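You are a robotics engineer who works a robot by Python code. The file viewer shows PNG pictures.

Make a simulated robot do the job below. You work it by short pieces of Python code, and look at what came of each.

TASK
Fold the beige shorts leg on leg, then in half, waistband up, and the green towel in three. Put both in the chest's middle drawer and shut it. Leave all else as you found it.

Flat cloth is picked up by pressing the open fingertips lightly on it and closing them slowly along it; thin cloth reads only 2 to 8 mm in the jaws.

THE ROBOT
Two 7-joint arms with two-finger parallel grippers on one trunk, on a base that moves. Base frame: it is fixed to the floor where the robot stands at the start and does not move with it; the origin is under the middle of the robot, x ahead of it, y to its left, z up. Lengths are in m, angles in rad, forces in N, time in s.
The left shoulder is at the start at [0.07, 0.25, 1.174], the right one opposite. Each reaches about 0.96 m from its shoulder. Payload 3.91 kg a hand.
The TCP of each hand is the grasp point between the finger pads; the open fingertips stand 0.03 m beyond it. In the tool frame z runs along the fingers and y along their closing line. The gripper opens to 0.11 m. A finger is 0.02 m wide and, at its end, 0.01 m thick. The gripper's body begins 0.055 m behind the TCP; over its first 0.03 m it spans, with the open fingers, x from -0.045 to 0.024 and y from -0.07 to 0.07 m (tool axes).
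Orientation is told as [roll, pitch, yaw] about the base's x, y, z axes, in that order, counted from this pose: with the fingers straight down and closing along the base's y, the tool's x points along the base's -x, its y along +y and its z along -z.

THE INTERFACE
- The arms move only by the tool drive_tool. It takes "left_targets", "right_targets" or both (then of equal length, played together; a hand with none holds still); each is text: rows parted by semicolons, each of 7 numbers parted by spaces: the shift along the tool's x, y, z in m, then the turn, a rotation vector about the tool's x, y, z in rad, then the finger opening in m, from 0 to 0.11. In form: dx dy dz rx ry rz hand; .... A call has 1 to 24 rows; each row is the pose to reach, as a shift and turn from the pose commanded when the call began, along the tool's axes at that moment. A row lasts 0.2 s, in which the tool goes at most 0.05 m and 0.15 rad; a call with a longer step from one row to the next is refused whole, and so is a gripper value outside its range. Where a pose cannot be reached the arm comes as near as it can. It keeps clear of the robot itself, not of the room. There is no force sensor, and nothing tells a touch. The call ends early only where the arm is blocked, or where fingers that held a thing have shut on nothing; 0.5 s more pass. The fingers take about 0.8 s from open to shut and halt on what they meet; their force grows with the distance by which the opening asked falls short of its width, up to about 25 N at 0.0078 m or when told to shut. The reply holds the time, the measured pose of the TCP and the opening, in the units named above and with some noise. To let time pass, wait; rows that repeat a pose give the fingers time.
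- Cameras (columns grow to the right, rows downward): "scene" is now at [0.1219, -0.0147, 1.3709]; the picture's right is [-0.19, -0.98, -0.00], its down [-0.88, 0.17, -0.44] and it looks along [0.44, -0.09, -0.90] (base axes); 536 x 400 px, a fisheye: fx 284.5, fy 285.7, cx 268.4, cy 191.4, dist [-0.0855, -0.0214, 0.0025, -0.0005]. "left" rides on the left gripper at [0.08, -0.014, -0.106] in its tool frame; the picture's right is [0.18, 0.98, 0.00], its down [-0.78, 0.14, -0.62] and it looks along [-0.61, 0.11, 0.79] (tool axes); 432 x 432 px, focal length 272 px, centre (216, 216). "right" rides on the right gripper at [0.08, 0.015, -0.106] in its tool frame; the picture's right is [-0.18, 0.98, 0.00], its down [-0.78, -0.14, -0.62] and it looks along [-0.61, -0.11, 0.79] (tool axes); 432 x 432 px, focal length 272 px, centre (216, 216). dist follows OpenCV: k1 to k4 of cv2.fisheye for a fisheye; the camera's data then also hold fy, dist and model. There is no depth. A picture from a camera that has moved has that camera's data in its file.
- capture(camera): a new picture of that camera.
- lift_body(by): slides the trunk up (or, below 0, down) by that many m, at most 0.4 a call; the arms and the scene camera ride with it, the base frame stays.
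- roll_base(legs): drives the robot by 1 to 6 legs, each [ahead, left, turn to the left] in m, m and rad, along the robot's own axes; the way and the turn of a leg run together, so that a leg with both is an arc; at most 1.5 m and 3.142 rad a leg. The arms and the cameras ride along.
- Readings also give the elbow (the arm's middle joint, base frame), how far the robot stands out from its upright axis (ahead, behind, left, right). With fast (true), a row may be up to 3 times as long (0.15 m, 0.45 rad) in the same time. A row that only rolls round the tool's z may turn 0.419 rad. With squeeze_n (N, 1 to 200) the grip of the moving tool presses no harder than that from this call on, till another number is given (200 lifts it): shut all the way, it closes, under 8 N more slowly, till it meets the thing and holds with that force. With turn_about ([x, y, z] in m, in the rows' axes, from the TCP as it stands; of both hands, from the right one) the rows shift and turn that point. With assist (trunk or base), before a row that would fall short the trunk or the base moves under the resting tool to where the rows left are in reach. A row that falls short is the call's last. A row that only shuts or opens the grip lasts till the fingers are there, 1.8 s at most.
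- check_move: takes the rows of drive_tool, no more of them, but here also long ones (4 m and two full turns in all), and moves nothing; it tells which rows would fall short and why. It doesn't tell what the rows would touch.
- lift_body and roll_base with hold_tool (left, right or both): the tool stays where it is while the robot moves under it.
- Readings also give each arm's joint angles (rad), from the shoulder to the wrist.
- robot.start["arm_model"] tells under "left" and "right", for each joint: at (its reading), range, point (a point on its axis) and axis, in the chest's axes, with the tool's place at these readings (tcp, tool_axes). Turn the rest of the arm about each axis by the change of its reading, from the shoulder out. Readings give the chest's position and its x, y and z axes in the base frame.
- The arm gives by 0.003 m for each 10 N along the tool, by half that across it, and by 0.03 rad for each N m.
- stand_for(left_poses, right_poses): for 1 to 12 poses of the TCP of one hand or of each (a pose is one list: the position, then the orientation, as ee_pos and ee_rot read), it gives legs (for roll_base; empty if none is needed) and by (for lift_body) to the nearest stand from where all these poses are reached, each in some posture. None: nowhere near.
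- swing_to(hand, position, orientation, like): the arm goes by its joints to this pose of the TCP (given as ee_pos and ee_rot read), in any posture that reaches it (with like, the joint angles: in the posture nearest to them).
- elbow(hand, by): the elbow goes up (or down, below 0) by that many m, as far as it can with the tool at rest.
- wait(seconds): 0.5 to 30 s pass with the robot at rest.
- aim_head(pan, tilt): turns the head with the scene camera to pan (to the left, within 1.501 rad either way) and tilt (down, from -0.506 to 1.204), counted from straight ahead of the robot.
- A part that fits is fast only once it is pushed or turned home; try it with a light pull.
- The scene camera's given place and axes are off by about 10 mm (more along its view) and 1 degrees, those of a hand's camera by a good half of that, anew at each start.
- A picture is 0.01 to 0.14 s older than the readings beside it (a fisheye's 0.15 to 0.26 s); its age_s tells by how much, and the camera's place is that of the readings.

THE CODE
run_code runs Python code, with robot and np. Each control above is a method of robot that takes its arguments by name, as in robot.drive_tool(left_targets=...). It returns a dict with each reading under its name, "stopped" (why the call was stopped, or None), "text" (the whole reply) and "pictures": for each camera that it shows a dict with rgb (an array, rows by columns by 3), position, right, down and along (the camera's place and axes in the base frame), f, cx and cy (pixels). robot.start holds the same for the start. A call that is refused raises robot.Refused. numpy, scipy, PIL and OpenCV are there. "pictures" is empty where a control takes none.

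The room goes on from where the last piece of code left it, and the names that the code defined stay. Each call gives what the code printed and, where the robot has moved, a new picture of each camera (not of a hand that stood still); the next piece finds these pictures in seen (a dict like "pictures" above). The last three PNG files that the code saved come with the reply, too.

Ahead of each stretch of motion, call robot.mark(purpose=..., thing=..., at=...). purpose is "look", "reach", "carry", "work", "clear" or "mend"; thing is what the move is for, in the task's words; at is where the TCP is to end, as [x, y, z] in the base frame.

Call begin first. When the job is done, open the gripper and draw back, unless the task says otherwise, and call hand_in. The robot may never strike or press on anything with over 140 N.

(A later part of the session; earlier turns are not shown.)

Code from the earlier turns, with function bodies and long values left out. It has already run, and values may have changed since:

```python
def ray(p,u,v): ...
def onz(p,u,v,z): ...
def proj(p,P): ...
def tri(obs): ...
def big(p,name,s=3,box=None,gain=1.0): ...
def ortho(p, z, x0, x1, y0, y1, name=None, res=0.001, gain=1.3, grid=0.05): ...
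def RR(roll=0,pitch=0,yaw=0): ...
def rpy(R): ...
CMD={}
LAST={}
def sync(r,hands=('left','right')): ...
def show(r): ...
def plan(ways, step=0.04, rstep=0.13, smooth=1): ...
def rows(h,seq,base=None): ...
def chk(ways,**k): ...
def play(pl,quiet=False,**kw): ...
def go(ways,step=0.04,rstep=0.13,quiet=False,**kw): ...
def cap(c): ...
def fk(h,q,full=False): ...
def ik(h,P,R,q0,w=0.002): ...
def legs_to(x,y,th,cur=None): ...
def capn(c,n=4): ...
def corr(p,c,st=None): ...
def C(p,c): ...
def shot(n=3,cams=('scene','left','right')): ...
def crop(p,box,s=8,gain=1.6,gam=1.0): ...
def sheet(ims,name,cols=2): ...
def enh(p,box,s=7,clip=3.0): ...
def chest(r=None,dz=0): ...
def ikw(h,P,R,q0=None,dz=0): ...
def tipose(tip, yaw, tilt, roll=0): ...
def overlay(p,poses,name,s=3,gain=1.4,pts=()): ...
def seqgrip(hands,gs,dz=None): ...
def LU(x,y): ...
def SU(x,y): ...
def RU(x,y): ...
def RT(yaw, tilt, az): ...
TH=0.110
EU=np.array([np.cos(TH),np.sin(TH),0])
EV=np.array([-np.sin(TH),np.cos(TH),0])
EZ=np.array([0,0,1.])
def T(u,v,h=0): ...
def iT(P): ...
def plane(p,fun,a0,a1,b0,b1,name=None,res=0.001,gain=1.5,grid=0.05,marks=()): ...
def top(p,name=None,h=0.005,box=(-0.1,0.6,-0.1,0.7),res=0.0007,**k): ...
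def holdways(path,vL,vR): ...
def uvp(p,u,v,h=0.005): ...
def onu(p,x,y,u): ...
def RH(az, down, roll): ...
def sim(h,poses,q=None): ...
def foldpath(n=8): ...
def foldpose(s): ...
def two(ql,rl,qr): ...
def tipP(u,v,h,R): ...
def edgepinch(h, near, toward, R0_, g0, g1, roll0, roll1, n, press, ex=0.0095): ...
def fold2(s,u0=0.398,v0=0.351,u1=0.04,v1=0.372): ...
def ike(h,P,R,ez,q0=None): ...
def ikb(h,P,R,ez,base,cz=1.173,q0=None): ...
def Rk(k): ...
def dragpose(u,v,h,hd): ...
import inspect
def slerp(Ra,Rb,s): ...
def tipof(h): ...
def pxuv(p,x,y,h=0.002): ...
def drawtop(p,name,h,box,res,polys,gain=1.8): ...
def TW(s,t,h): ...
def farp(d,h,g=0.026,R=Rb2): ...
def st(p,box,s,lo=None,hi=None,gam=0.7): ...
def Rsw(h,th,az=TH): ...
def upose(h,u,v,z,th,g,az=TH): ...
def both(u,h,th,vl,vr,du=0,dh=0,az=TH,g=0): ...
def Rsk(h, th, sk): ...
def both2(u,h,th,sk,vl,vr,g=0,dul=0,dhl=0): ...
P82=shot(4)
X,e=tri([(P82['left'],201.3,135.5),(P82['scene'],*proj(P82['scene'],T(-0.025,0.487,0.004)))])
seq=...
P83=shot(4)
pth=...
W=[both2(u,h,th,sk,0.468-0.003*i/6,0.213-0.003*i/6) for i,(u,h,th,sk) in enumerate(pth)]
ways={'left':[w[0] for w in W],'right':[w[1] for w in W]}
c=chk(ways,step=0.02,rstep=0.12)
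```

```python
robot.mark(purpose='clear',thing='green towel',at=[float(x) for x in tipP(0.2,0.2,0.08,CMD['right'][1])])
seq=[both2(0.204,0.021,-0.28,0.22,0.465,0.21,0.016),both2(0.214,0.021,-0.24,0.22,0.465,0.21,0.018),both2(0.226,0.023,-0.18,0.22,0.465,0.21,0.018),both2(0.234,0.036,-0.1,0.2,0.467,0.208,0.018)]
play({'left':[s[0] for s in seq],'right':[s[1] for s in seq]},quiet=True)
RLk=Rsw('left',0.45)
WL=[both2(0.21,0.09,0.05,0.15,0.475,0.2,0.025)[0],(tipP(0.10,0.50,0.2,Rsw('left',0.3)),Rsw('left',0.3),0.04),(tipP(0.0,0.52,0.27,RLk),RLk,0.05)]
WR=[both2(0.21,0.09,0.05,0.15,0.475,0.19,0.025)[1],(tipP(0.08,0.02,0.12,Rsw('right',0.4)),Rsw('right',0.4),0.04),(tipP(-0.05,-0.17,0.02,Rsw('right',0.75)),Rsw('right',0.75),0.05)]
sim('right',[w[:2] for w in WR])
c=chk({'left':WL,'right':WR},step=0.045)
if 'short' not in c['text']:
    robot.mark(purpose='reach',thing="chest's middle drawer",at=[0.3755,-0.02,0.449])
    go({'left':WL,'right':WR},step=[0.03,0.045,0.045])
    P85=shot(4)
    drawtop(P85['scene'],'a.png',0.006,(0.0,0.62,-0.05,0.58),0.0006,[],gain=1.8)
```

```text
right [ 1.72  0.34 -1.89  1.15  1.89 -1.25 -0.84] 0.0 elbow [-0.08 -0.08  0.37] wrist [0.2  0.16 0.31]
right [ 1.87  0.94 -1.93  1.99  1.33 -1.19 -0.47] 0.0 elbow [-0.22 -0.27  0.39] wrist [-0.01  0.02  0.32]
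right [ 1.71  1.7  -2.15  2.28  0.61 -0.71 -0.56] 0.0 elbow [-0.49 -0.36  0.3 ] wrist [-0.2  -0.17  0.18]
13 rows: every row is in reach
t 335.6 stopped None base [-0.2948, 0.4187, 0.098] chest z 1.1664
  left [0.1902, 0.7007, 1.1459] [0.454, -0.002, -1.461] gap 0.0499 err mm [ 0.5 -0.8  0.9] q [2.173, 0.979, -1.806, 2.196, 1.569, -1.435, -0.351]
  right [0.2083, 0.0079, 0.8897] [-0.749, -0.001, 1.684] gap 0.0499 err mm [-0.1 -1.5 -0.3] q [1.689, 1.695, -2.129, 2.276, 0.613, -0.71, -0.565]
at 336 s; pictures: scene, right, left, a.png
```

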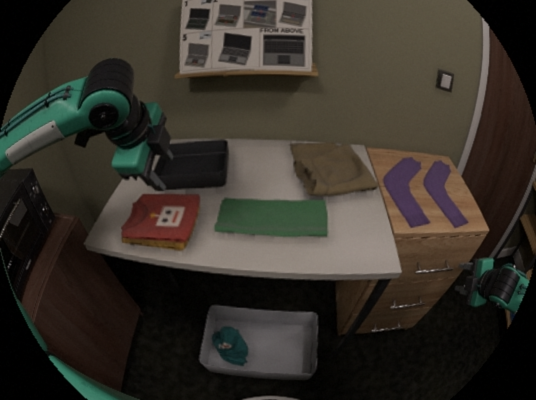

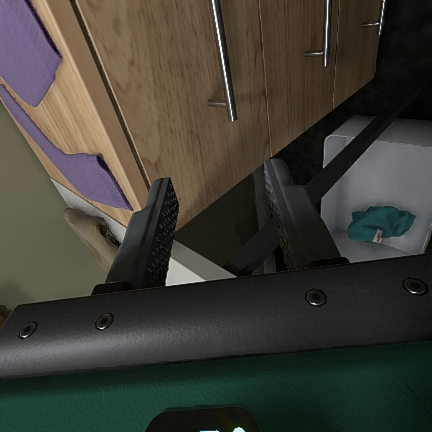

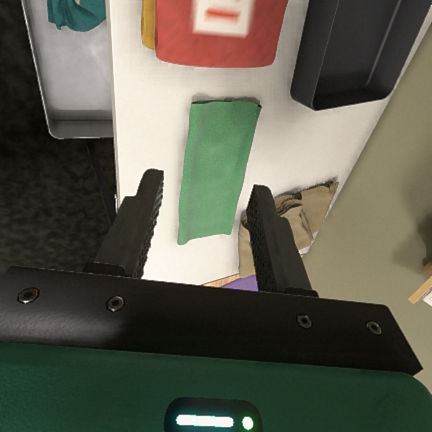

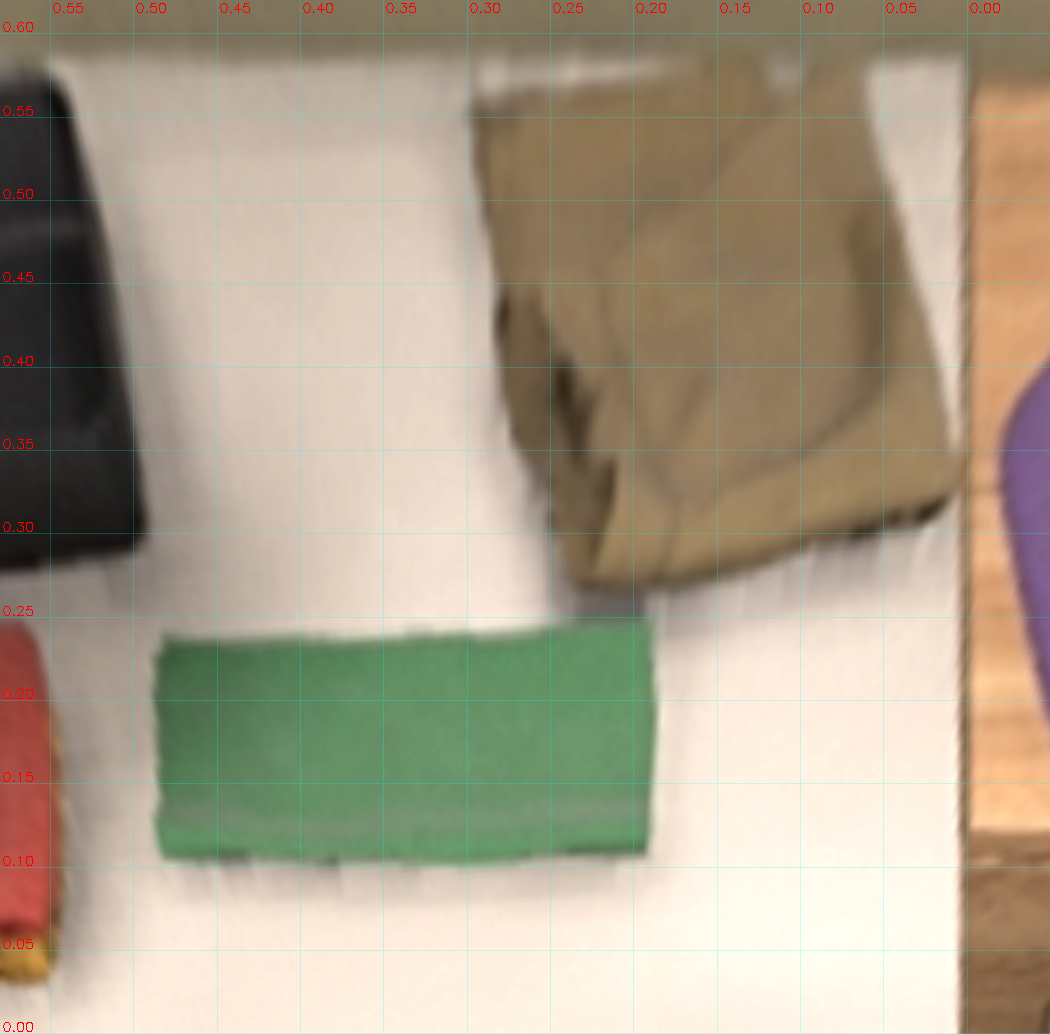

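```python
robot.mark(purpose='look',thing="chest's middle drawer",at=[float(x) for x in CMD['right'][0]])
r=robot.aim_head(pan=-0.6,tilt=0.95); LAST.update({k:v for k,v in r.items() if k!='pictures'})
P86=shot(5,['scene','right'])
big(P86['scene'],'a.png',2,None,2.5)
big(P86['right'],'b.png',4,(170,0,432,200),2.2)
```

```text
at 337 s; pictures: scene, a.png, b.png
```

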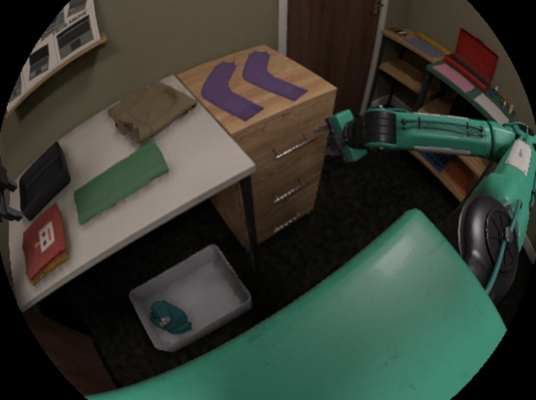

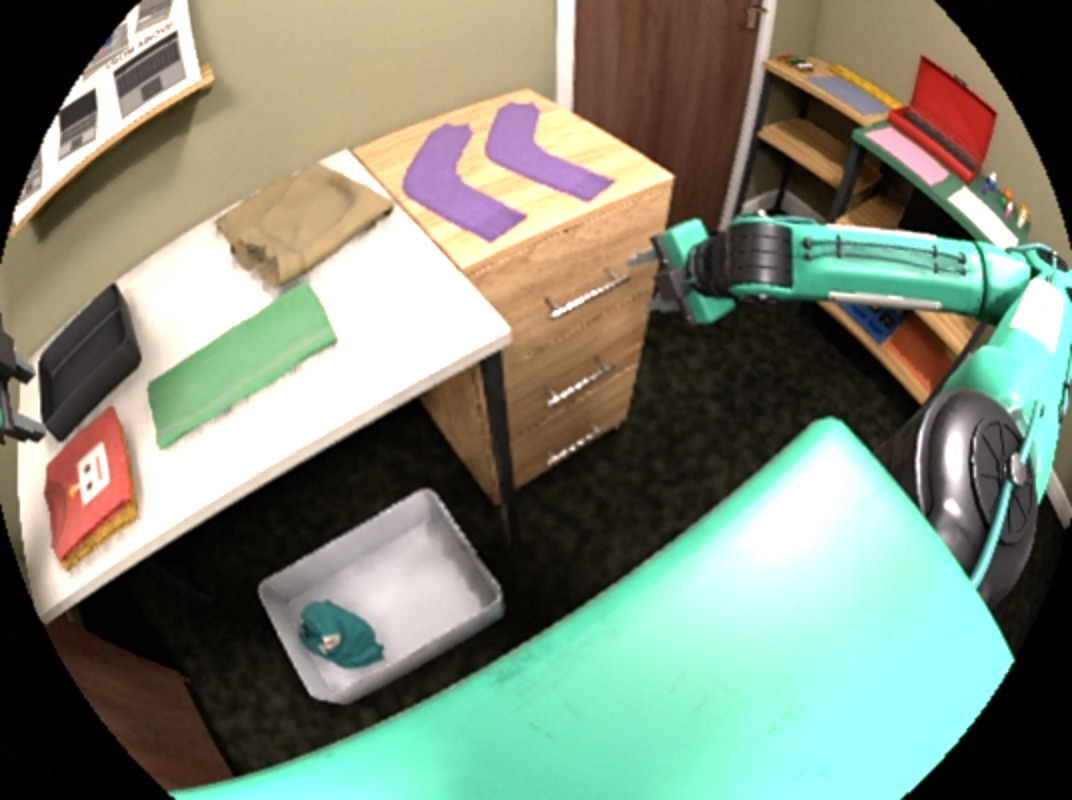

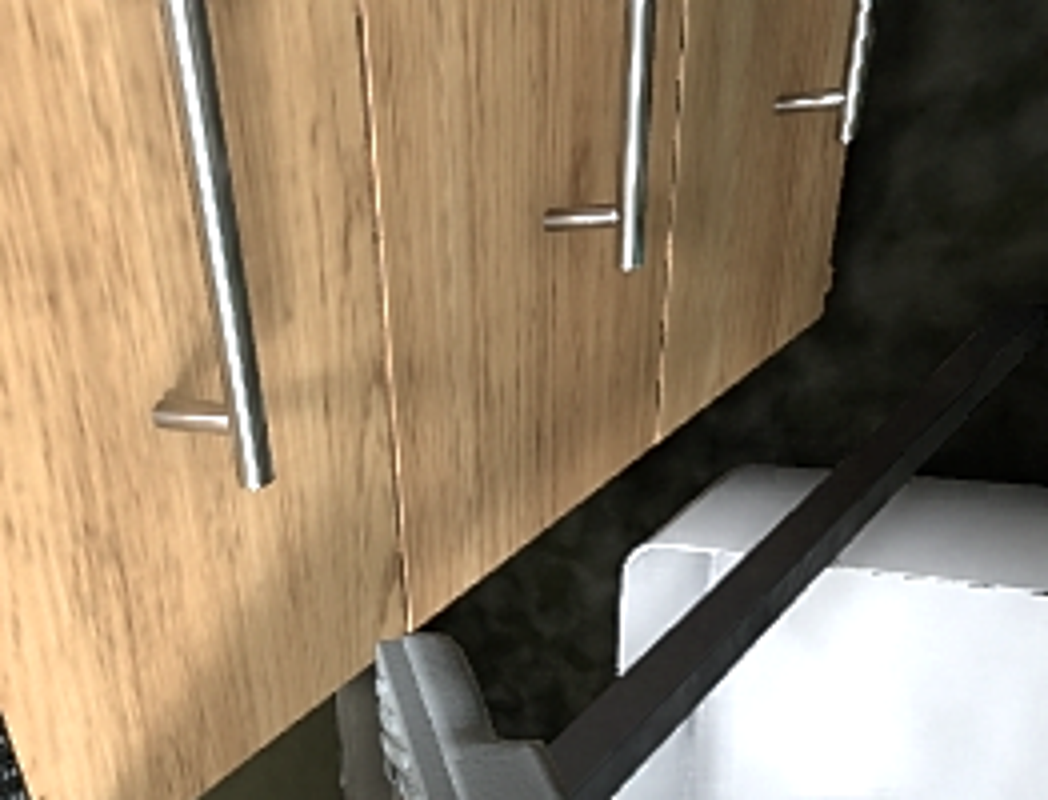

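```python
ps,pr=P86['scene'],P86['right']
def rp(x,y): return (170+x/4-0.5,y/4-0.5)
big(ps,'a.png',10,(255,125,335,245),2.5)
for nm,a,b in [('top L end',(275.5,158),rp(258,485)),('mid L end',(274,201.5),rp(630,268)),('bot L end',(274,230.5),rp(848,142))]:
    X,e=tri([(ps,*a),(pr,*b)]); print(nm,np.round(iT(X),4),round(X[2],3),e)
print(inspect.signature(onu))
for uu in (0.125,0.13,0.135):
    print(uu,[ (k,np.round(iT(onu(pr,*rp(*q),uu)),3)) for k,q in {'toppost':(160,413),'midpost':(547,221),'seam1L':(410,630),'seam2L':(660,443)}.items()])
for k,q in {'shelf foot':(460,202),'shelf foot2':(412,152),'skirting':(533,258)}.items(): print(k,np.round(iT(onz(ps,*q,0.05)),2))
```

```text
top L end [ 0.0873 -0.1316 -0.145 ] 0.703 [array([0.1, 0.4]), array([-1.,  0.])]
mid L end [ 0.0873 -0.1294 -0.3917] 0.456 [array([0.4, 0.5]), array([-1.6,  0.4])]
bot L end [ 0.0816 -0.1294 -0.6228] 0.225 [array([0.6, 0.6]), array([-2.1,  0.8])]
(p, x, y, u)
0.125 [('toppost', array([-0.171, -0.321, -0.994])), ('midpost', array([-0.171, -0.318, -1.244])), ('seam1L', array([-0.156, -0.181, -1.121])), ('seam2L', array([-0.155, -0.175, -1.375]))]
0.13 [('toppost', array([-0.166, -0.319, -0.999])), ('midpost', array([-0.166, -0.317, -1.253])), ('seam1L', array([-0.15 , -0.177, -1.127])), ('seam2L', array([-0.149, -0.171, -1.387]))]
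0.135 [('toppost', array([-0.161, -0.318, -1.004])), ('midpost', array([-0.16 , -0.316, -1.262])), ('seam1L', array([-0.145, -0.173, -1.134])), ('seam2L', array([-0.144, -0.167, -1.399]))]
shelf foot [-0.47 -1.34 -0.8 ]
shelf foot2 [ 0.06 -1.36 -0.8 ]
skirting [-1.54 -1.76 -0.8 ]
at 337 s; pictures: a.png
```

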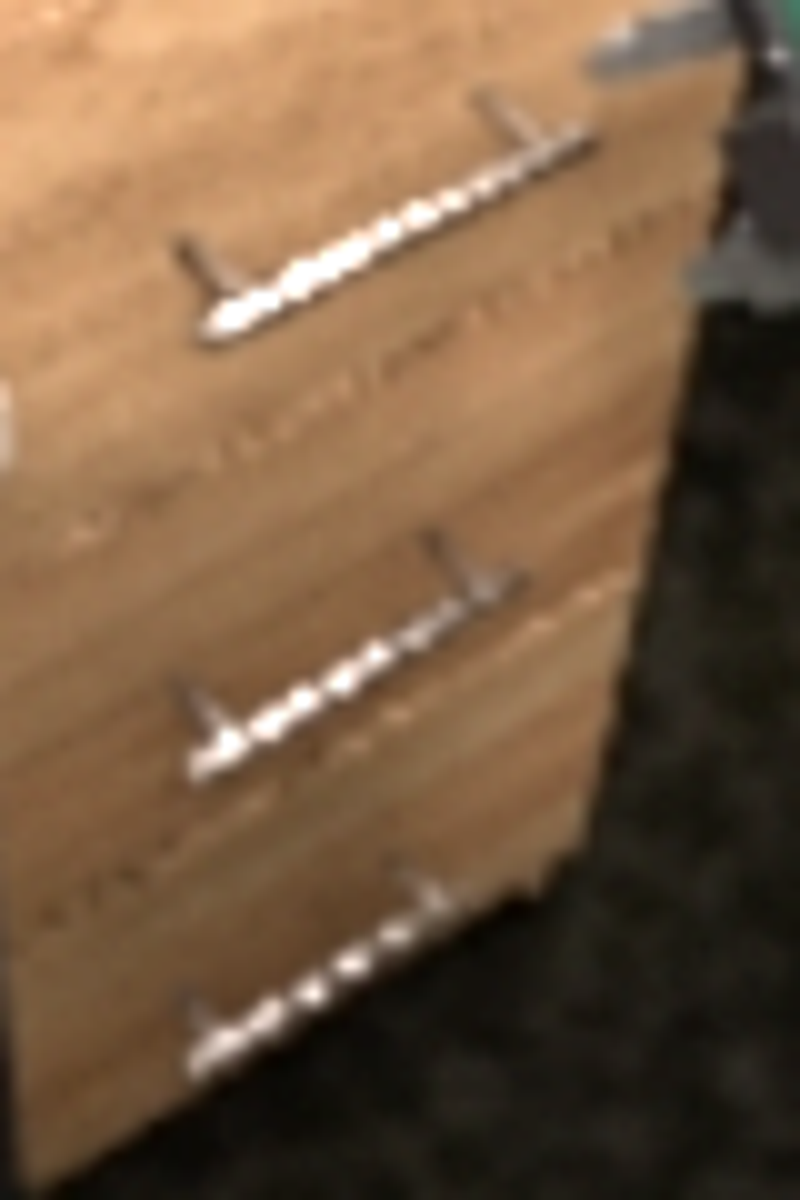

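```python
for uu in (0.12,0.125,0.13):
    print(uu,[ (k,np.round(onu(pr,*rp(*q),uu),3)) for k,q in {'toppost':(160,413),'midpost':(547,221),'seam1L':(410,630),'seam2L':(660,443)}.items()])
print('right ends',np.round(onu(ps,255+595/10-.5,125+135/10-.5,0.087),3),np.round(onu(ps,255+528/10-.5,125+575/10-.5,0.087),3))
robot.mark(purpose='reach',thing="chest's middle drawer",at=[float(x) for x in T(0.08,-0.214,-0.39)])
r=robot.lift_body(by=-0.17); sync(r,('left','right')); show(r)
Rh=Rsw('right',1.15)
W=[(tipP(-0.01,-0.205,-0.29,Rsw('right',1.0)),Rsw('right',1.0),0.045),(tipP(0.04,-0.214,-0.371,Rh),Rh,0.04)]
sim('right',[w[:2] for w in W]+[(tipP(u,-0.214,-0.398,Rh),Rh) for u in (0.10,-0.05,-0.2,-0.28)])
c=chk({'right':W},step=0.04)
if 'short' not in c['text']:
    go({'right':W},step=[0.045,0.035])
    P87=shot(4,['scene','right'])
    big(P87['right'],'a.png',3,(60,0,400,300),2.0)
```

```text
0.12 [('toppost', array([ 0.12 , -0.153, -0.142])), ('midpost', array([ 0.12 , -0.151, -0.386])), ('seam1L', array([ 0.12 , -0.015, -0.266])), ('seam2L', array([ 0.12 , -0.009, -0.516]))]
0.125 [('toppost', array([ 0.125, -0.151, -0.146])), ('midpost', array([ 0.125, -0.149, -0.396])), ('seam1L', array([ 0.125, -0.011, -0.273])), ('seam2L', array([ 0.125, -0.004, -0.527]))]
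0.13 [('toppost', array([ 0.13 , -0.15 , -0.151])), ('midpost', array([ 0.13 , -0.147, -0.405])), ('seam1L', array([ 0.13 , -0.006, -0.279])), ('seam2L', array([ 0.13 ,  0.   , -0.539]))]
right ends [ 0.087 -0.296 -0.144] [ 0.087 -0.296 -0.391]
t 339.9 stopped None base [-0.2947, 0.4187, 0.098] chest z 0.9961
  left [0.1908, 0.7012, 0.9759] [0.451, -0.002, -1.461] gap 0.0499 err mm [0. 0. 0.] q [2.183, 0.977, -1.817, 2.194, 1.576, -1.429, -0.354]
  right [0.2088, 0.0081, 0.7198] [-0.754, -0.002, 1.682] gap 0.0499 err mm [0. 0. 0.] q [1.695, 1.696, -2.133, 2.278, 0.604, -0.71, -0.559]
right [ 1.19  1.4  -2.12  1.9  -0.66 -0.6   0.65] 0.0 elbow [-0.39 -0.35  0.11] wrist [-0.2  -0.2  -0.17]
right [ 0.99  1.13 -2.09  1.54 -0.99 -0.77  1.08] 0.0 elbow [-0.32 -0.32  0.04] wrist [-0.16 -0.21 -0.28]
right [ 0.98  0.99 -2.06  1.31 -1.   -0.7   1.17] 0.0 elbow [-0.28 -0.29  0.01] wrist [-0.1  -0.21 -0.31]
right [ 0.86  1.18 -2.13  1.61 -1.09 -0.94  1.12] 0.0 elbow [-0.35 -0.33  0.03] wrist [-0.25 -0.21 -0.31]
right [ 0.68  1.28 -2.23  1.75 -1.23 -1.21  1.14] 0.0 elbow [-0.39 -0.34  0.04] wrist [-0.4  -0.21 -0.31]
right [ 0.56  1.28 -2.29  1.76 -1.3  -1.39  1.16] 0.0 elbow [-0.41 -0.34  0.03] wrist [-0.48 -0.21 -0.31]
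7 rows: every row is in reach
t 342.4 stopped None base [-0.2947, 0.4187, 0.098] chest z 0.9961
  left [0.1904, 0.7017, 0.9752] [0.451, -0.002, -1.461] gap 0.0499 err mm [-0.4  0.5 -0.7] q [2.175, 0.981, -1.806, 2.197, 1.573, -1.436, -0.353]
  right [0.2951, -0.0244, 0.4885] [-1.148, 0.0, 1.677] gap 0.04 err mm [-0.7  0.8 -0.8] q [0.991, 1.14, -2.093, 1.55, -0.983, -0.782, 1.066]
at 342 s; pictures: scene, right, left, a.png
```

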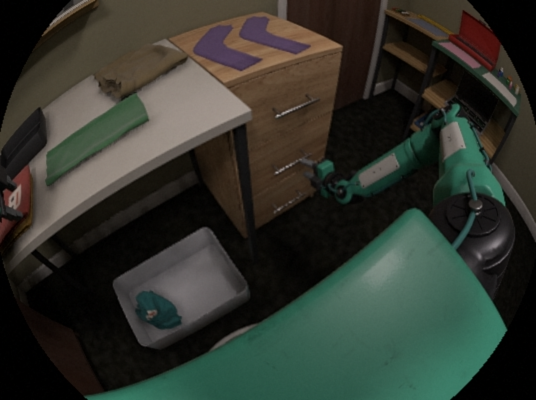

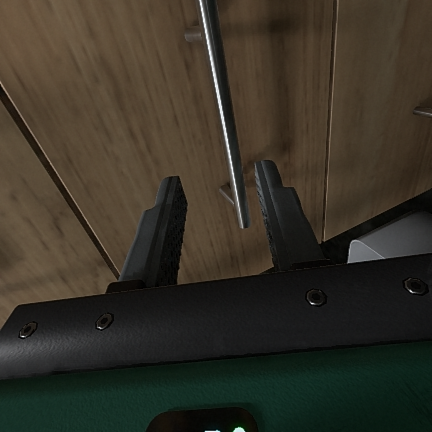

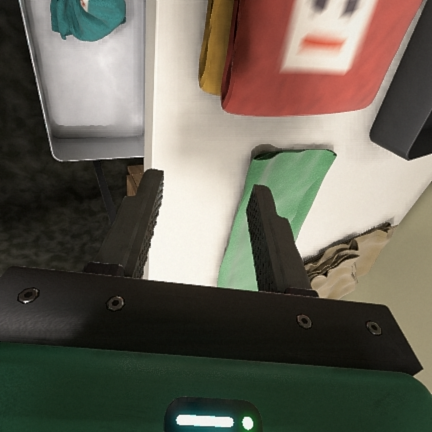

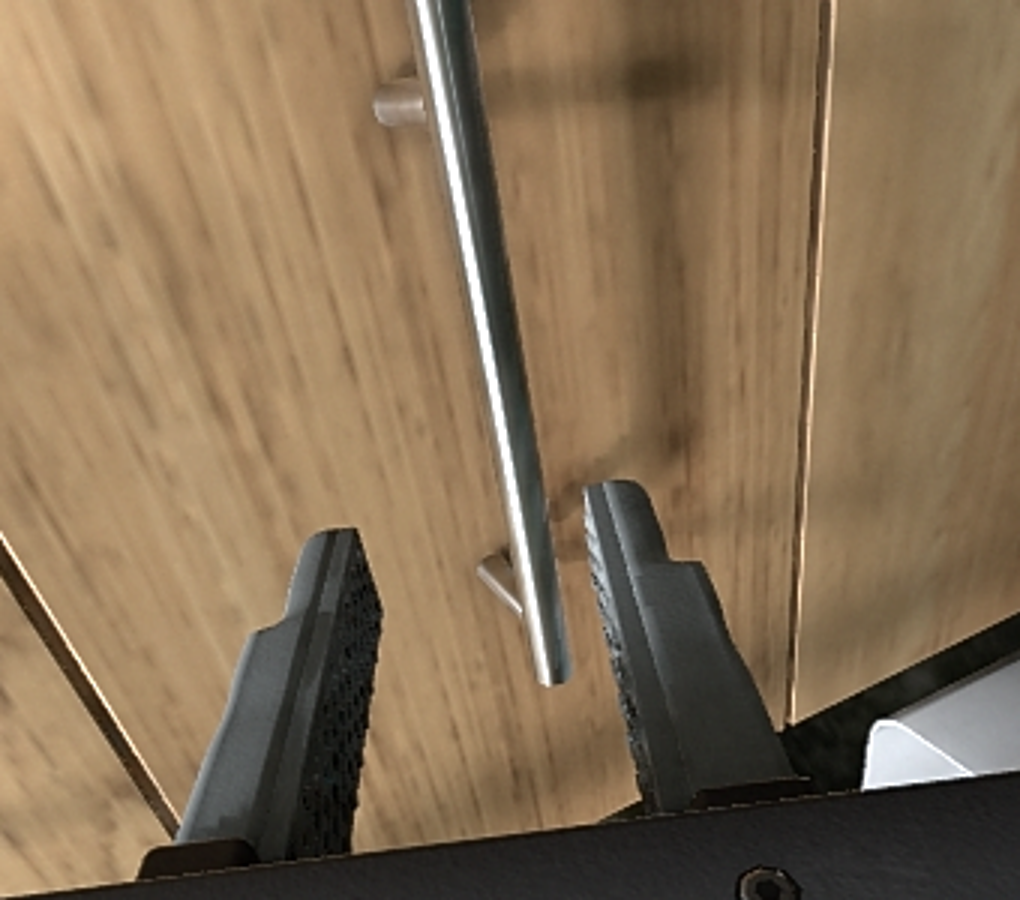

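```python
p2=P87['right']
def r2(x,y): return (60+x/3-0.5,y/3-0.5)
for nm,a,b in [('L end',rp(630,267),r2(555,682)),('L post base',rp(548,221),r2(487,568)),('seam2L',rp(660,443),r2(790,728))]:
    X,e=tri([(pr,*a),(p2,*b)]); print(nm,np.round(iT(X),4),e)
for uu in (0.085,0.088,0.091):
    print(uu,[np.round(onu(p2,*r2(*q),uu),4) for q in [(555,682),(496,330),(444,5)]])
print('R post base',np.round(onu(p2,*r2(385,103),0.123),4),'L post base',np.round(onu(p2,*r2(487,568),0.123),4))
print('seam1',[np.round(onu(p2,*r2(*q),0.123),4) for q in [(5,540),(170,825)]],'seam2',[np.round(onu(p2,*r2(*q),0.123),4) for q in [(828,5),(790,728)]])
```

```text
L end [ 0.0911 -0.1279 -0.4041] [array([-0.4, -0.4]), array([0.6, 0.8])]
L post base [ 0.1305 -0.1487 -0.4042] [array([-0.7, -0.9]), array([1.1, 1.7])]
seam2L [ 0.1289 -0.0031 -0.5329] [array([-0.6, -0.4]), array([0.8, 0.9])]
0.085 [array([ 0.085 , -0.1347, -0.4012]), array([ 0.085 , -0.2369, -0.402 ]), array([ 0.085 , -0.2936, -0.4029])]
0.088 [array([ 0.088 , -0.132 , -0.4025]), array([ 0.088 , -0.2359, -0.4033]), array([ 0.088 , -0.2937, -0.4042])]
0.091 [array([ 0.091 , -0.1292, -0.4037]), array([ 0.091 , -0.235 , -0.4045]), array([ 0.091 , -0.2937, -0.4055])]
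R post base [ 0.123  -0.2799 -0.401 ] L post base [ 0.123  -0.1559 -0.401 ]
seam1 [array([ 0.123 , -0.2161, -0.2839]), array([ 0.123 , -0.113 , -0.2803])] seam2 [array([ 0.123 , -0.2753, -0.5248]), array([ 0.123 , -0.0137, -0.5257])]
at 342 s; pictures: none, as the robot has not moved
```

```python
bar=T(0.090,-0.213,-0.404); Pg=bar-Rh[:,2]*0.014
robot.mark(purpose='reach',thing="chest's middle drawer",at=[float(x) for x in Pg])
pl=plan({'right':[(Pg-Rh[:,2]*0.025,Rh,0.038),(Pg,Rh,0.03)]},step=[0.025,0.014]); pl['right']+=[(Pg,Rh,0.0)]
r=play(pl)
gap=[v for k,v in r.items() if k.startswith('right') and ('grip' in k or 'open' in k)]; print([k for k in r if k.startswith('right')],gap)
```

```text
t 344.1 stopped None base [-0.2947, 0.4187, 0.098] chest z 0.9961
  left [0.1903, 0.702, 0.9751] [0.451, -0.002, -1.461] gap 0.0499 err mm [-0.5  0.8 -0.8] q [2.175, 0.981, -1.806, 2.197, 1.573, -1.436, -0.353]
  right [0.3604, -0.0171, 0.4505] [-1.15, 0.0, 1.682] gap 0.0119 err mm [0.5 0.  0.8] q [0.967, 0.962, -2.07, 1.276, -1.011, -0.709, 1.199]
['right_ee_pos', 'right_ee_rot', 'right_finger_gap', 'right_joint angles', 'right_elbow', "right joints allow a turn about the tool's z of"] []
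at 344 s; pictures: scene, right
```

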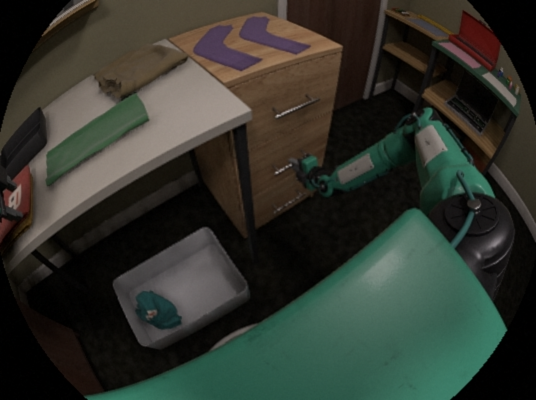

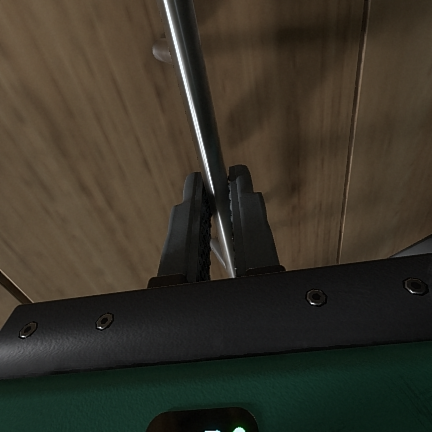

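```python
robot.mark(purpose='work',thing="chest's middle drawer",at=[float(x) for x in Pg-EU*0.24])
ds=np.cumsum([0.006,0.012,0.018,0.024,0.026,0.026,0.026,0.026,0.026,0.022,0.016,0.012])
r=play({'right':[(Pg-EU*d,Rh,0.0) for d in ds]}); print(ds[-1])
P88=shot(4,['scene','right'])
big(P88['scene'],'a.png',6,(220,70,410,260),2.6)
```

```text
t 346.9 stopped None base [-0.2947, 0.4186, 0.098] chest z 0.9965
  left [0.1902, 0.7016, 0.9752] [0.451, -0.002, -1.461] gap 0.0499 err mm [-0.6  0.4 -0.7] q [2.173, 0.981, -1.808, 2.196, 1.571, -1.435, -0.353]
  right [0.1221, -0.0435, 0.452] [-1.155, 0.002, 1.679] gap 0.0119 err mm [ 0.7 -0.   2.3] q [0.688, 1.237, -2.105, 1.679, -1.183, -1.089, 1.124]
0.24
at 347 s; pictures: scene, right, a.png
```

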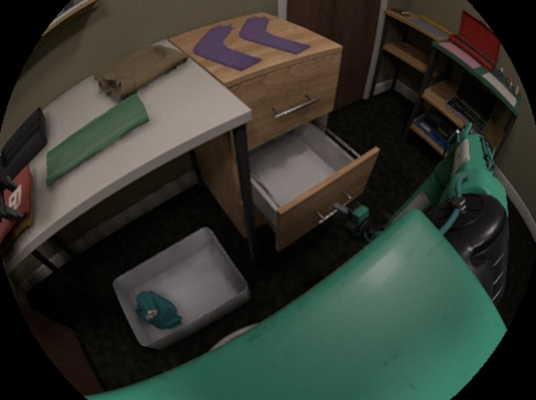

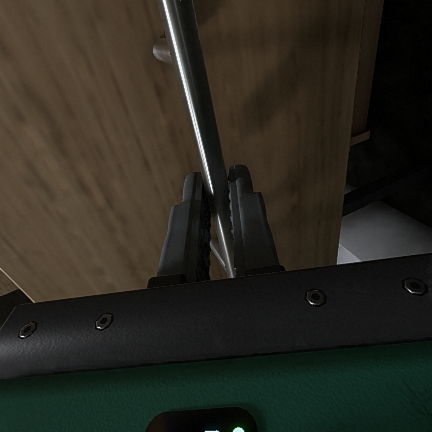

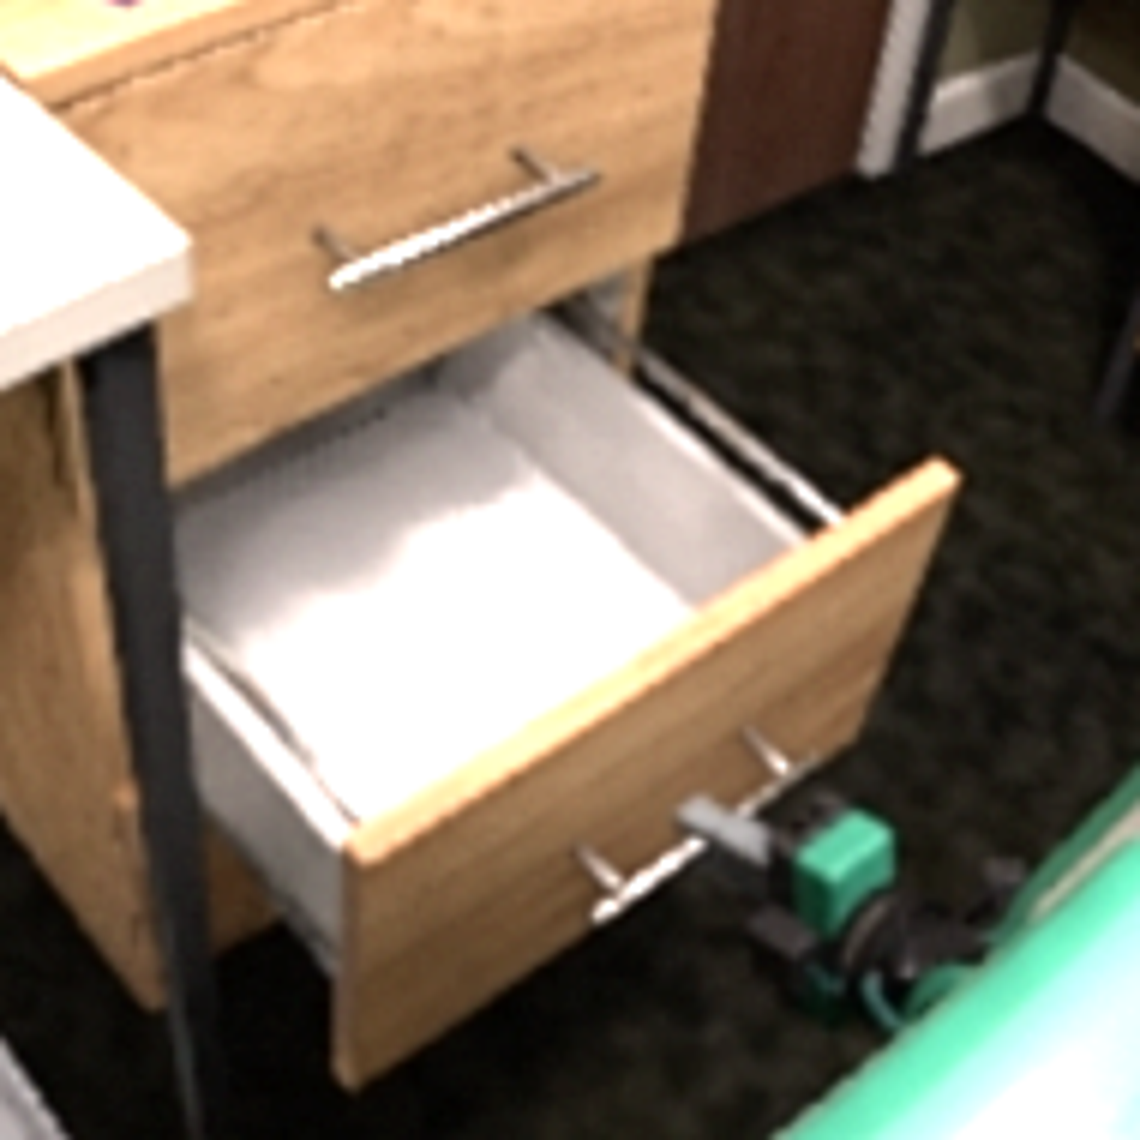

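```python
ps=P88['scene']
def s6(x,y): return (220+x/6-0.5,70+y/6-0.5)
for k,q in {'backR floor':(443,388),'R floor edge':(695,605),'R floor edge2':(540,470)}.items():
    print(k,[pxuv(ps,*s6(*q),h) for h in (-0.48,-0.50)])
for k,q in {'R wall top':(800,540),'R wall top2':(540,315),'L wall top':(345,845),'L wall top2':(190,660),'R rail':(840,520),'L rail':(355,820)}.items():
    print(k,[pxuv(ps,*s6(*q),h) for h in (-0.33,-0.36,-0.39)])
print('front top corners',np.round(onu(ps,*s6(360,865),-0.112),3),np.round(onu(ps,*s6(960,478),-0.112),3),'bottom',np.round(onu(ps,*s6(355,1092),-0.112),3))
```

```text
backR floor [array([ 0.2776, -0.3698, -0.48  ]), array([ 0.2939, -0.3844, -0.5   ])]
R floor edge [array([ 0.0225, -0.3775, -0.48  ]), array([ 0.0327, -0.3923, -0.5   ])]
R floor edge2 [array([ 0.1741, -0.3728, -0.48  ]), array([ 0.1879, -0.3874, -0.5   ])]
R wall top [array([-0.0545, -0.3519, -0.33  ]), array([-0.0393, -0.3778, -0.36  ]), array([-0.0241, -0.4036, -0.39  ])]
R wall top2 [array([ 0.1741, -0.3541, -0.33  ]), array([ 0.1994, -0.38  , -0.36  ]), array([ 0.2246, -0.406 , -0.39  ])]
L wall top [array([-0.0637, -0.026 , -0.33  ]), array([-0.0489, -0.0376, -0.36  ]), array([-0.0341, -0.0491, -0.39  ])]
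L wall top2 [array([ 0.0715, -0.0276, -0.33  ]), array([ 0.0923, -0.0392, -0.36  ]), array([ 0.113 , -0.0508, -0.39  ])]
R rail [array([-0.0575, -0.3842, -0.33  ]), array([-0.0424, -0.4115, -0.36  ]), array([-0.0274, -0.4388, -0.39  ])]
L rail [array([-0.0552, -0.0382, -0.33  ]), array([-0.0401, -0.0503, -0.36  ]), array([-0.0249, -0.0624, -0.39  ])]
front top corners [-0.112  0.003 -0.256] [-0.112 -0.402 -0.257] bottom [-0.112 -0.001 -0.497]
at 347 s; pictures: none, as the robot has not moved
```

```python
d=0.24; Pg2=Pg+EZ*0.0015
robot.mark(purpose='work',thing="chest's middle drawer",at=[float(x) for x in Pg2-EU*0.33])
while d<0.365:
    stp=0.02 if d<0.275 else 0.014
    r=play({'right':[(Pg2-EU*(d+stp*k/2),Rh,0.0) for k in (1,2)]},quiet=True); d+=stp
    e=np.array(r['right_ee_pos'])-CMD['right'][0]; print(round(d,3),np.round([e@EU,e@EV,e[2]],4),r['right_finger_gap'])
    if e@EU>0.003 or r['right_finger_gap']<0.009: break
P89=shot(4,['scene','right'])
big(P89['scene'],'a.png',5,(220,70,420,280),2.4)
```

```text
0.26 [ 0.0014 -0.0002  0.0011] 0.0119
0.28 [ 0.0009 -0.0001  0.0013] 0.0119
0.294 [ 0.0005 -0.0002  0.0013] 0.0119
0.308 [ 0.0008 -0.      0.0013] 0.0119
0.322 [ 0.0009 -0.0003  0.0014] 0.0119
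0.336 [ 0.0002 -0.      0.0016] 0.0119
0.35 [ 0.0006 -0.0003  0.0015] 0.0119
0.364 [ 0.0092 -0.0002  0.0017] 0.0119
at 353 s; pictures: scene, right, a.png
```

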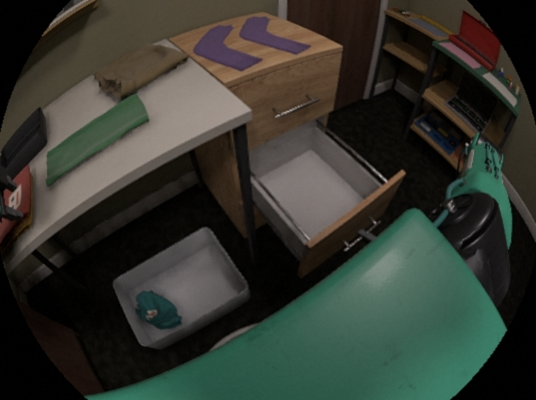

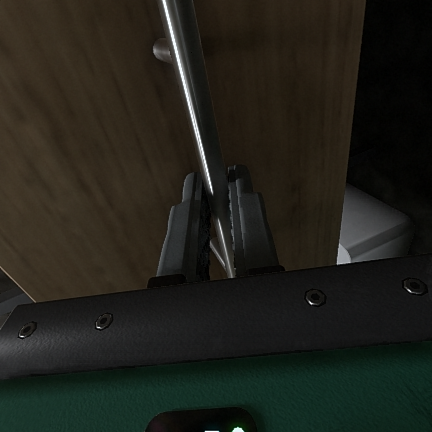

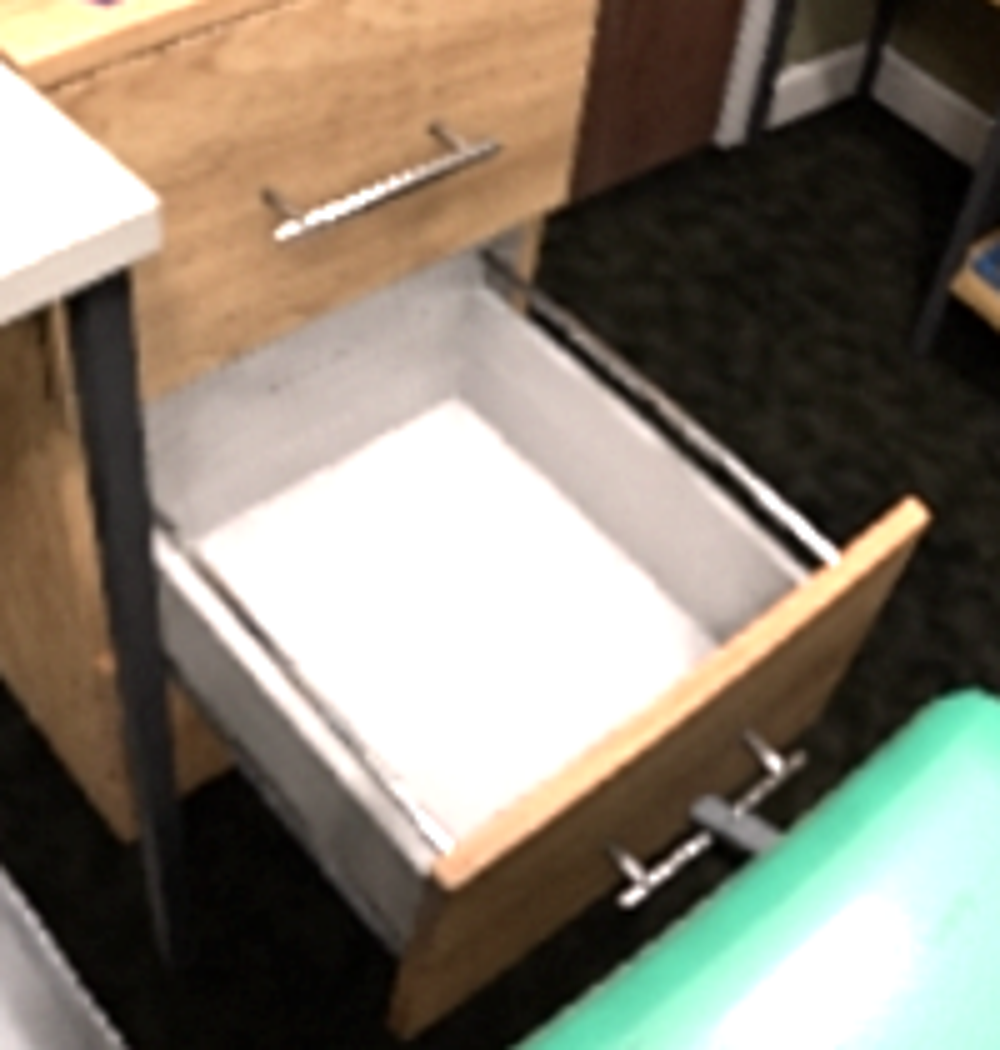

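```python
Pst=Pg2-EU*0.353
robot.mark(purpose='clear',thing="chest's middle drawer",at=[float(x) for x in tipP(-0.12,-0.17,-0.12,Rsw('right',0.4))])
play({'right':[(Pst,Rh,0.0),(Pst,Rh,0.036)]},quiet=True)
W=[(Pst-Rh[:,2]*0.04,Rh,0.04),(tipP(-0.29,-0.22,-0.33,Rsw('right',0.9)),Rsw('right',0.9),0.045),(tipP(-0.255,-0.22,-0.22,Rsw('right',0.6)),Rsw('right',0.6),0.05),(tipP(-0.12,-0.17,-0.12,Rsw('right',0.4)),Rsw('right',0.4),0.06)]
sim('right',[w[:2] for w in W])
c=chk({'right':W},step=0.04)
if 'short' not in c['text']:
    go({'right':W},step=[0.025,0.04,0.04,0.045])
    P90=shot(5,['scene','right'])
    big(P90['right'],'a.png',3,(0,0,432,300),1.7)
```

```text
right [ 0.45  1.31 -2.16  1.77 -1.33 -1.35  1.15] 0.0 elbow [-0.43 -0.34  0.04] wrist [-0.49 -0.21 -0.3 ]
right [ 0.51  1.63 -2.06  2.07 -1.26 -0.94  1.01] 0.0 elbow [-0.48 -0.36  0.15] wrist [-0.46 -0.22 -0.19]
right [ 0.18  2.   -1.4   2.36 -0.63 -0.46  0.64] 0.0 elbow [-0.49 -0.33  0.3 ] wrist [-0.38 -0.22 -0.04]
right [-0.44  2.55 -0.5   2.34 -0.17 -0.18  0.97] 0.0 elbow [-0.31 -0.19  0.44] wrist [-0.21 -0.17  0.08]
11 rows: every row is in reach
t 357.8 stopped None base [-0.2966, 0.4123, 0.098] chest z 0.9965
  left [0.1905, 0.7017, 0.975] [0.45, -0.002, -1.461] gap 0.0499 err mm [-0.3  0.5 -0.9] q [2.173, 0.981, -1.808, 2.197, 1.571, -1.435, -0.353]
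  right [0.147, 0.004, 0.7553] [-0.394, 0.0, 1.679] gap 0.0609 err mm [-0.6  1.3 -0.3] q [-0.347, 2.431, -0.483, 2.356, 0.531, -0.215, 0.211]
at 358 s; pictures: scene, right, a.png
```

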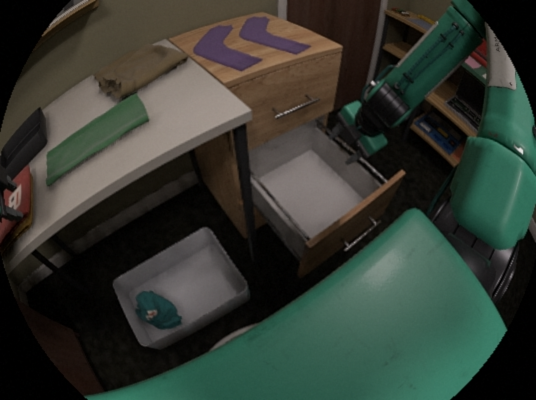

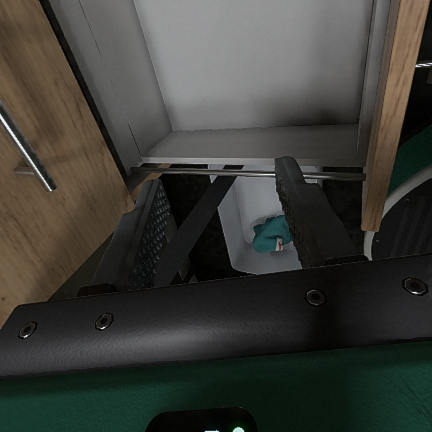

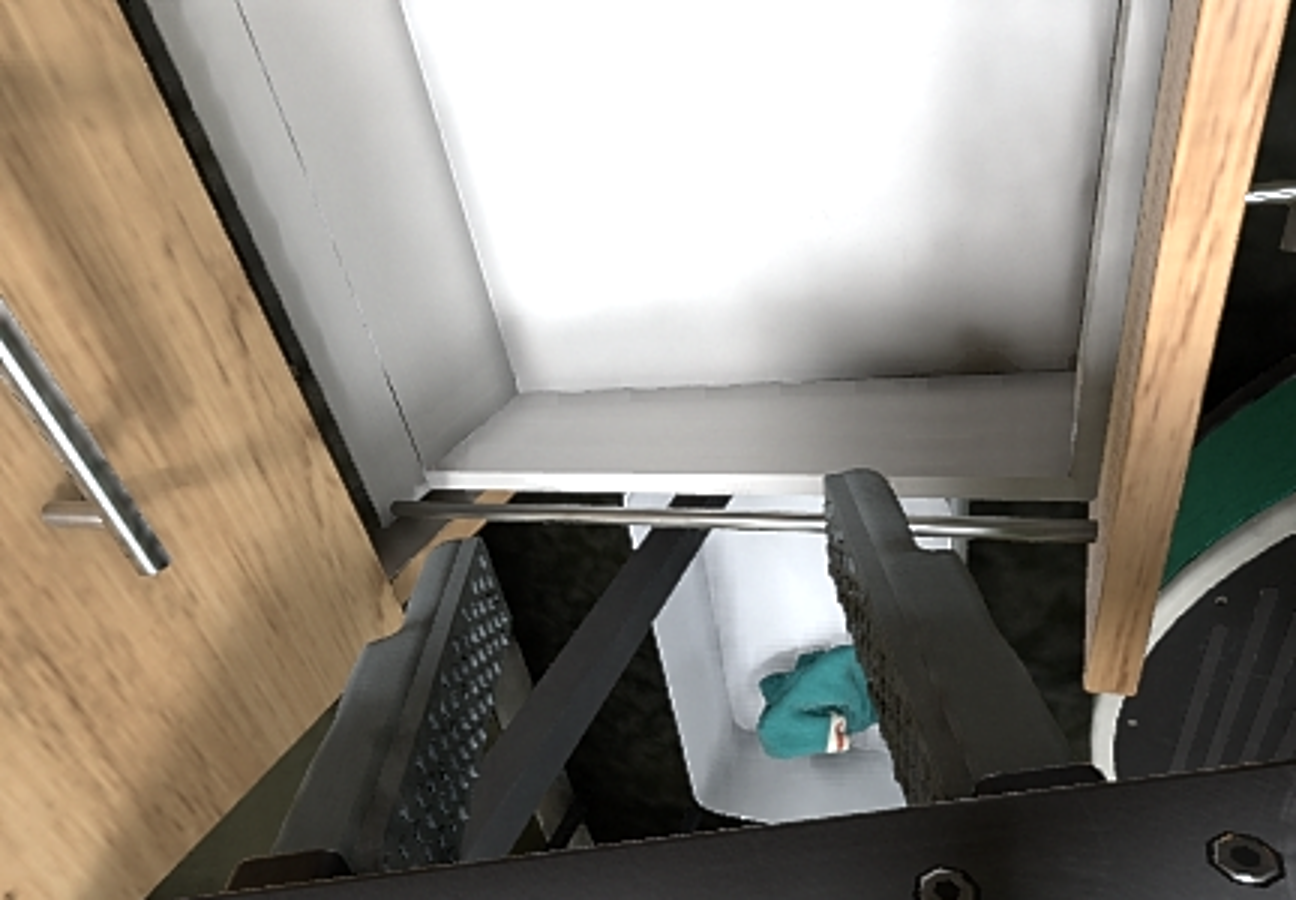

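```python
pr=P90['right']; ps=P89['scene']
def r3(x,y): return (x/3-0.5,y/3-0.5)
def s5(x,y): return (220+x/5-0.5,70+y/5-0.5)
for nm,a,b in [('floor backL',r3(518,392),s5(195,545)),('front top L outer',r3(1137,695),s5(452,890)),('front top L inner',r3(1084,691),s5(432,872)),('rail L front',r3(1097,530),s5(450,850)),('top handle L',r3(156,570),s5(277,238))]:
    X,e=tri([(pr,*a),(ps,*b)]); print(nm,np.round(iT(X),3),e)
print('front top L on u',np.round(onu(pr,*r3(1137,695),-0.226),3),np.round(onu(pr,*r3(1084,691),-0.208),3))
print('rail front on u',np.round(onu(pr,*r3(1097,530),-0.208),3),'wall top',np.round(onu(pr,*r3(1095,497),-0.208),3),np.round(onu(pr,*r3(1068,477),-0.196),3))
print('top drawer bottom L corner',np.round(onu(pr,*r3(400,612),0.128),3),np.round(onu(pr,*r3(122,3),0.128),3), 'top handle',np.round(onu(pr,*r3(156,570),0.090),3))
for h in (-0.49,-0.50,-0.51): print(h,[pxuv(pr,*r3(*q),h) for q in [(518,392),(1077,370),(402,3),(1118,3)]])
ps2=P89['scene']
for h in (-0.49,-0.51): print('scene',h,[pxuv(ps2,*s5(*q),h) for q in [(195,545),(457,398),(718,645)]])
```

```text
floor backL [ 0.116 -0.082 -0.416] [array([-1.7,  0.4]), array([0.4, 0.9])]
front top L outer [-0.223 -0.008 -0.278] [array([-0.9,  0.2]), array([0.3, 0.2])]
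front top L inner [-0.207 -0.006 -0.28 ] [array([ 0.9, -0.2]), array([-0.3, -0.2])]
rail L front [-0.198 -0.044 -0.33 ] [array([-8. ,  2.5]), array([2.8, 1.8])]
top handle L [ 0.094 -0.131 -0.151] [array([-1.6,  0.2]), array([0. , 0.5])]
front top L on u [-0.226  0.002 -0.289] [-0.208  0.01  -0.297]
rail front on u [-0.208 -0.03  -0.36 ] wall top [-0.208 -0.023 -0.402] [-0.196 -0.021 -0.426]
top drawer bottom L corner [ 0.128 -0.02  -0.272] [ 0.128 -0.286 -0.277] top handle [ 0.09  -0.132 -0.151]
-0.49 [array([ 0.1653, -0.053 , -0.49  ]), array([-0.1959, -0.051 , -0.49  ]), array([ 0.1635, -0.278 , -0.49  ]), array([-0.1944, -0.2106, -0.49  ])]
-0.5 [array([ 0.1725, -0.049 , -0.5   ]), array([-0.1961, -0.047 , -0.5   ]), array([ 0.1707, -0.2787, -0.5   ]), array([-0.1946, -0.2099, -0.5   ])]
-0.51 [array([ 0.1797, -0.045 , -0.51  ]), array([-0.1964, -0.043 , -0.51  ]), array([ 0.1778, -0.2793, -0.51  ]), array([-0.1949, -0.2091, -0.51  ])]
scene -0.49 [array([ 0.1702, -0.1138, -0.49  ]), array([ 0.1726, -0.3789, -0.49  ]), array([-0.1345, -0.3794, -0.49  ])]
scene -0.51 [array([ 0.1837, -0.1222, -0.51  ]), array([ 0.1862, -0.3935, -0.51  ]), array([-0.1282, -0.3941, -0.51  ])]
at 358 s; pictures: none, as the robot has not moved
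```

```python
def onv(p,x,y,v):
    d=ray(p,x,y); o=np.array(p['position']); t=(v-iT(o)[1])/(d@EV); return np.round(iT(o+t*d),3)
print('wall top',onv(pr,*r3(425,472),-0.05),onv(pr,*r3(800,474),-0.05),'rail',onv(pr,*r3(700,520),-0.043))
robot.mark(purpose='reach',thing='beige shorts',at=[float(x) for x in T(0.33,0.045,0.04)])
r=robot.lift_body(by=0.17); sync(r,('left','right')); LAST.update({k:v for k,v in r.items() if k!='pictures'})
B=T(-0.46,0.24,0)
legs=legs_to(B[0],B[1],TH); print(legs)
r=robot.roll_base(legs=legs); sync(r,('left','right')); show(r)
r=robot.aim_head(pan=-0.1,tilt=0.7); LAST.update({k:v for k,v in r.items() if k!='pictures'})
P91=shot(5,['scene'])
drawtop(P91['scene'],'a.png',0.008,(0.15,0.62,-0.06,0.40),0.0005,[],gain=1.9)
print(iT(tipof('left')),iT(tipof('right')))
```

```text
wall top [ 0.17  -0.05  -0.375] [-0.072 -0.05  -0.374] rail [-0.029 -0.043 -0.338]
[np.float64(0.06876114381885953), np.float64(-0.04499224581387925), 0.011999999999999997]
Traceback (most recent call last):
  File "code144", line 9, in <module>
    r=robot.roll_base(legs=legs); sync(r,('left','right')); show(r)
Refused: a leg must be a list of 3 entries
at 360 s; pictures: scene, right, left
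```

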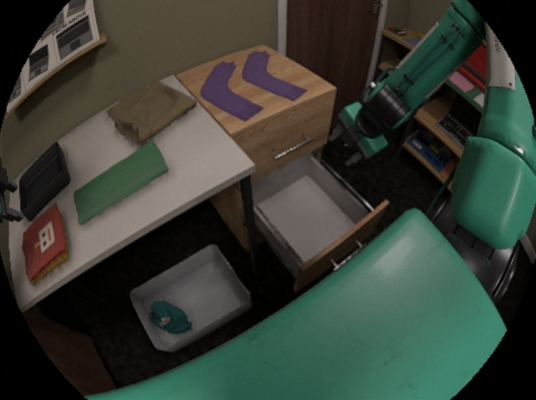

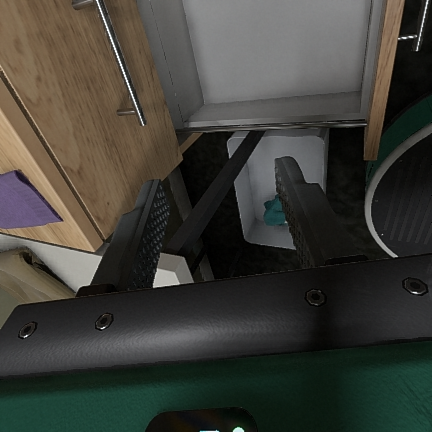

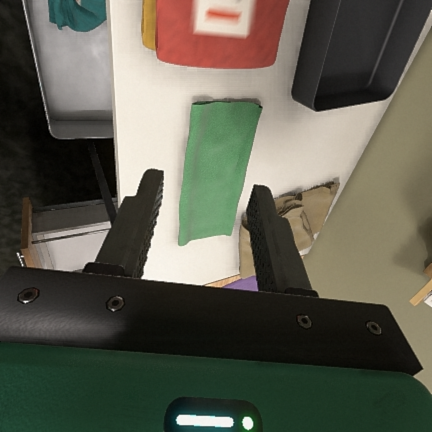

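```python
Pdr=shot(4,['right'])['right']
r=robot.roll_base(legs=[[float(x) for x in legs]]); sync(r,('left','right')); show(r)
r=robot.aim_head(pan=-0.1,tilt=0.7); LAST.update({k:v for k,v in r.items() if k!='pictures'})
P91=shot(5,['scene'])
drawtop(P91['scene'],'a.png',0.008,(0.15,0.62,-0.06,0.40),0.0005,[],gain=1.9)
print(iT(tipof('left')),iT(tipof('right')))
```

```text
t 362.1 stopped None base [-0.2225, 0.379, 0.107] chest z 1.1663
  left [0.2581, 0.6691, 1.1451] [0.45, -0.002, -1.448] gap 0.0499 err mm [0. 0. 0.] q [2.182, 0.979, -1.815, 2.199, 1.574, -1.431, -0.349]
  right [0.2233, -0.0283, 0.9258] [-0.398, 0.002, 1.691] gap 0.0609 err mm [0. 0. 0.] q [-0.344, 2.429, -0.485, 2.36, 0.518, -0.22, 0.22]
[0.0644 0.4804 0.2701] [-0.0482 -0.209   0.0501]
at 363 s; pictures: scene, right, left, a.png
```

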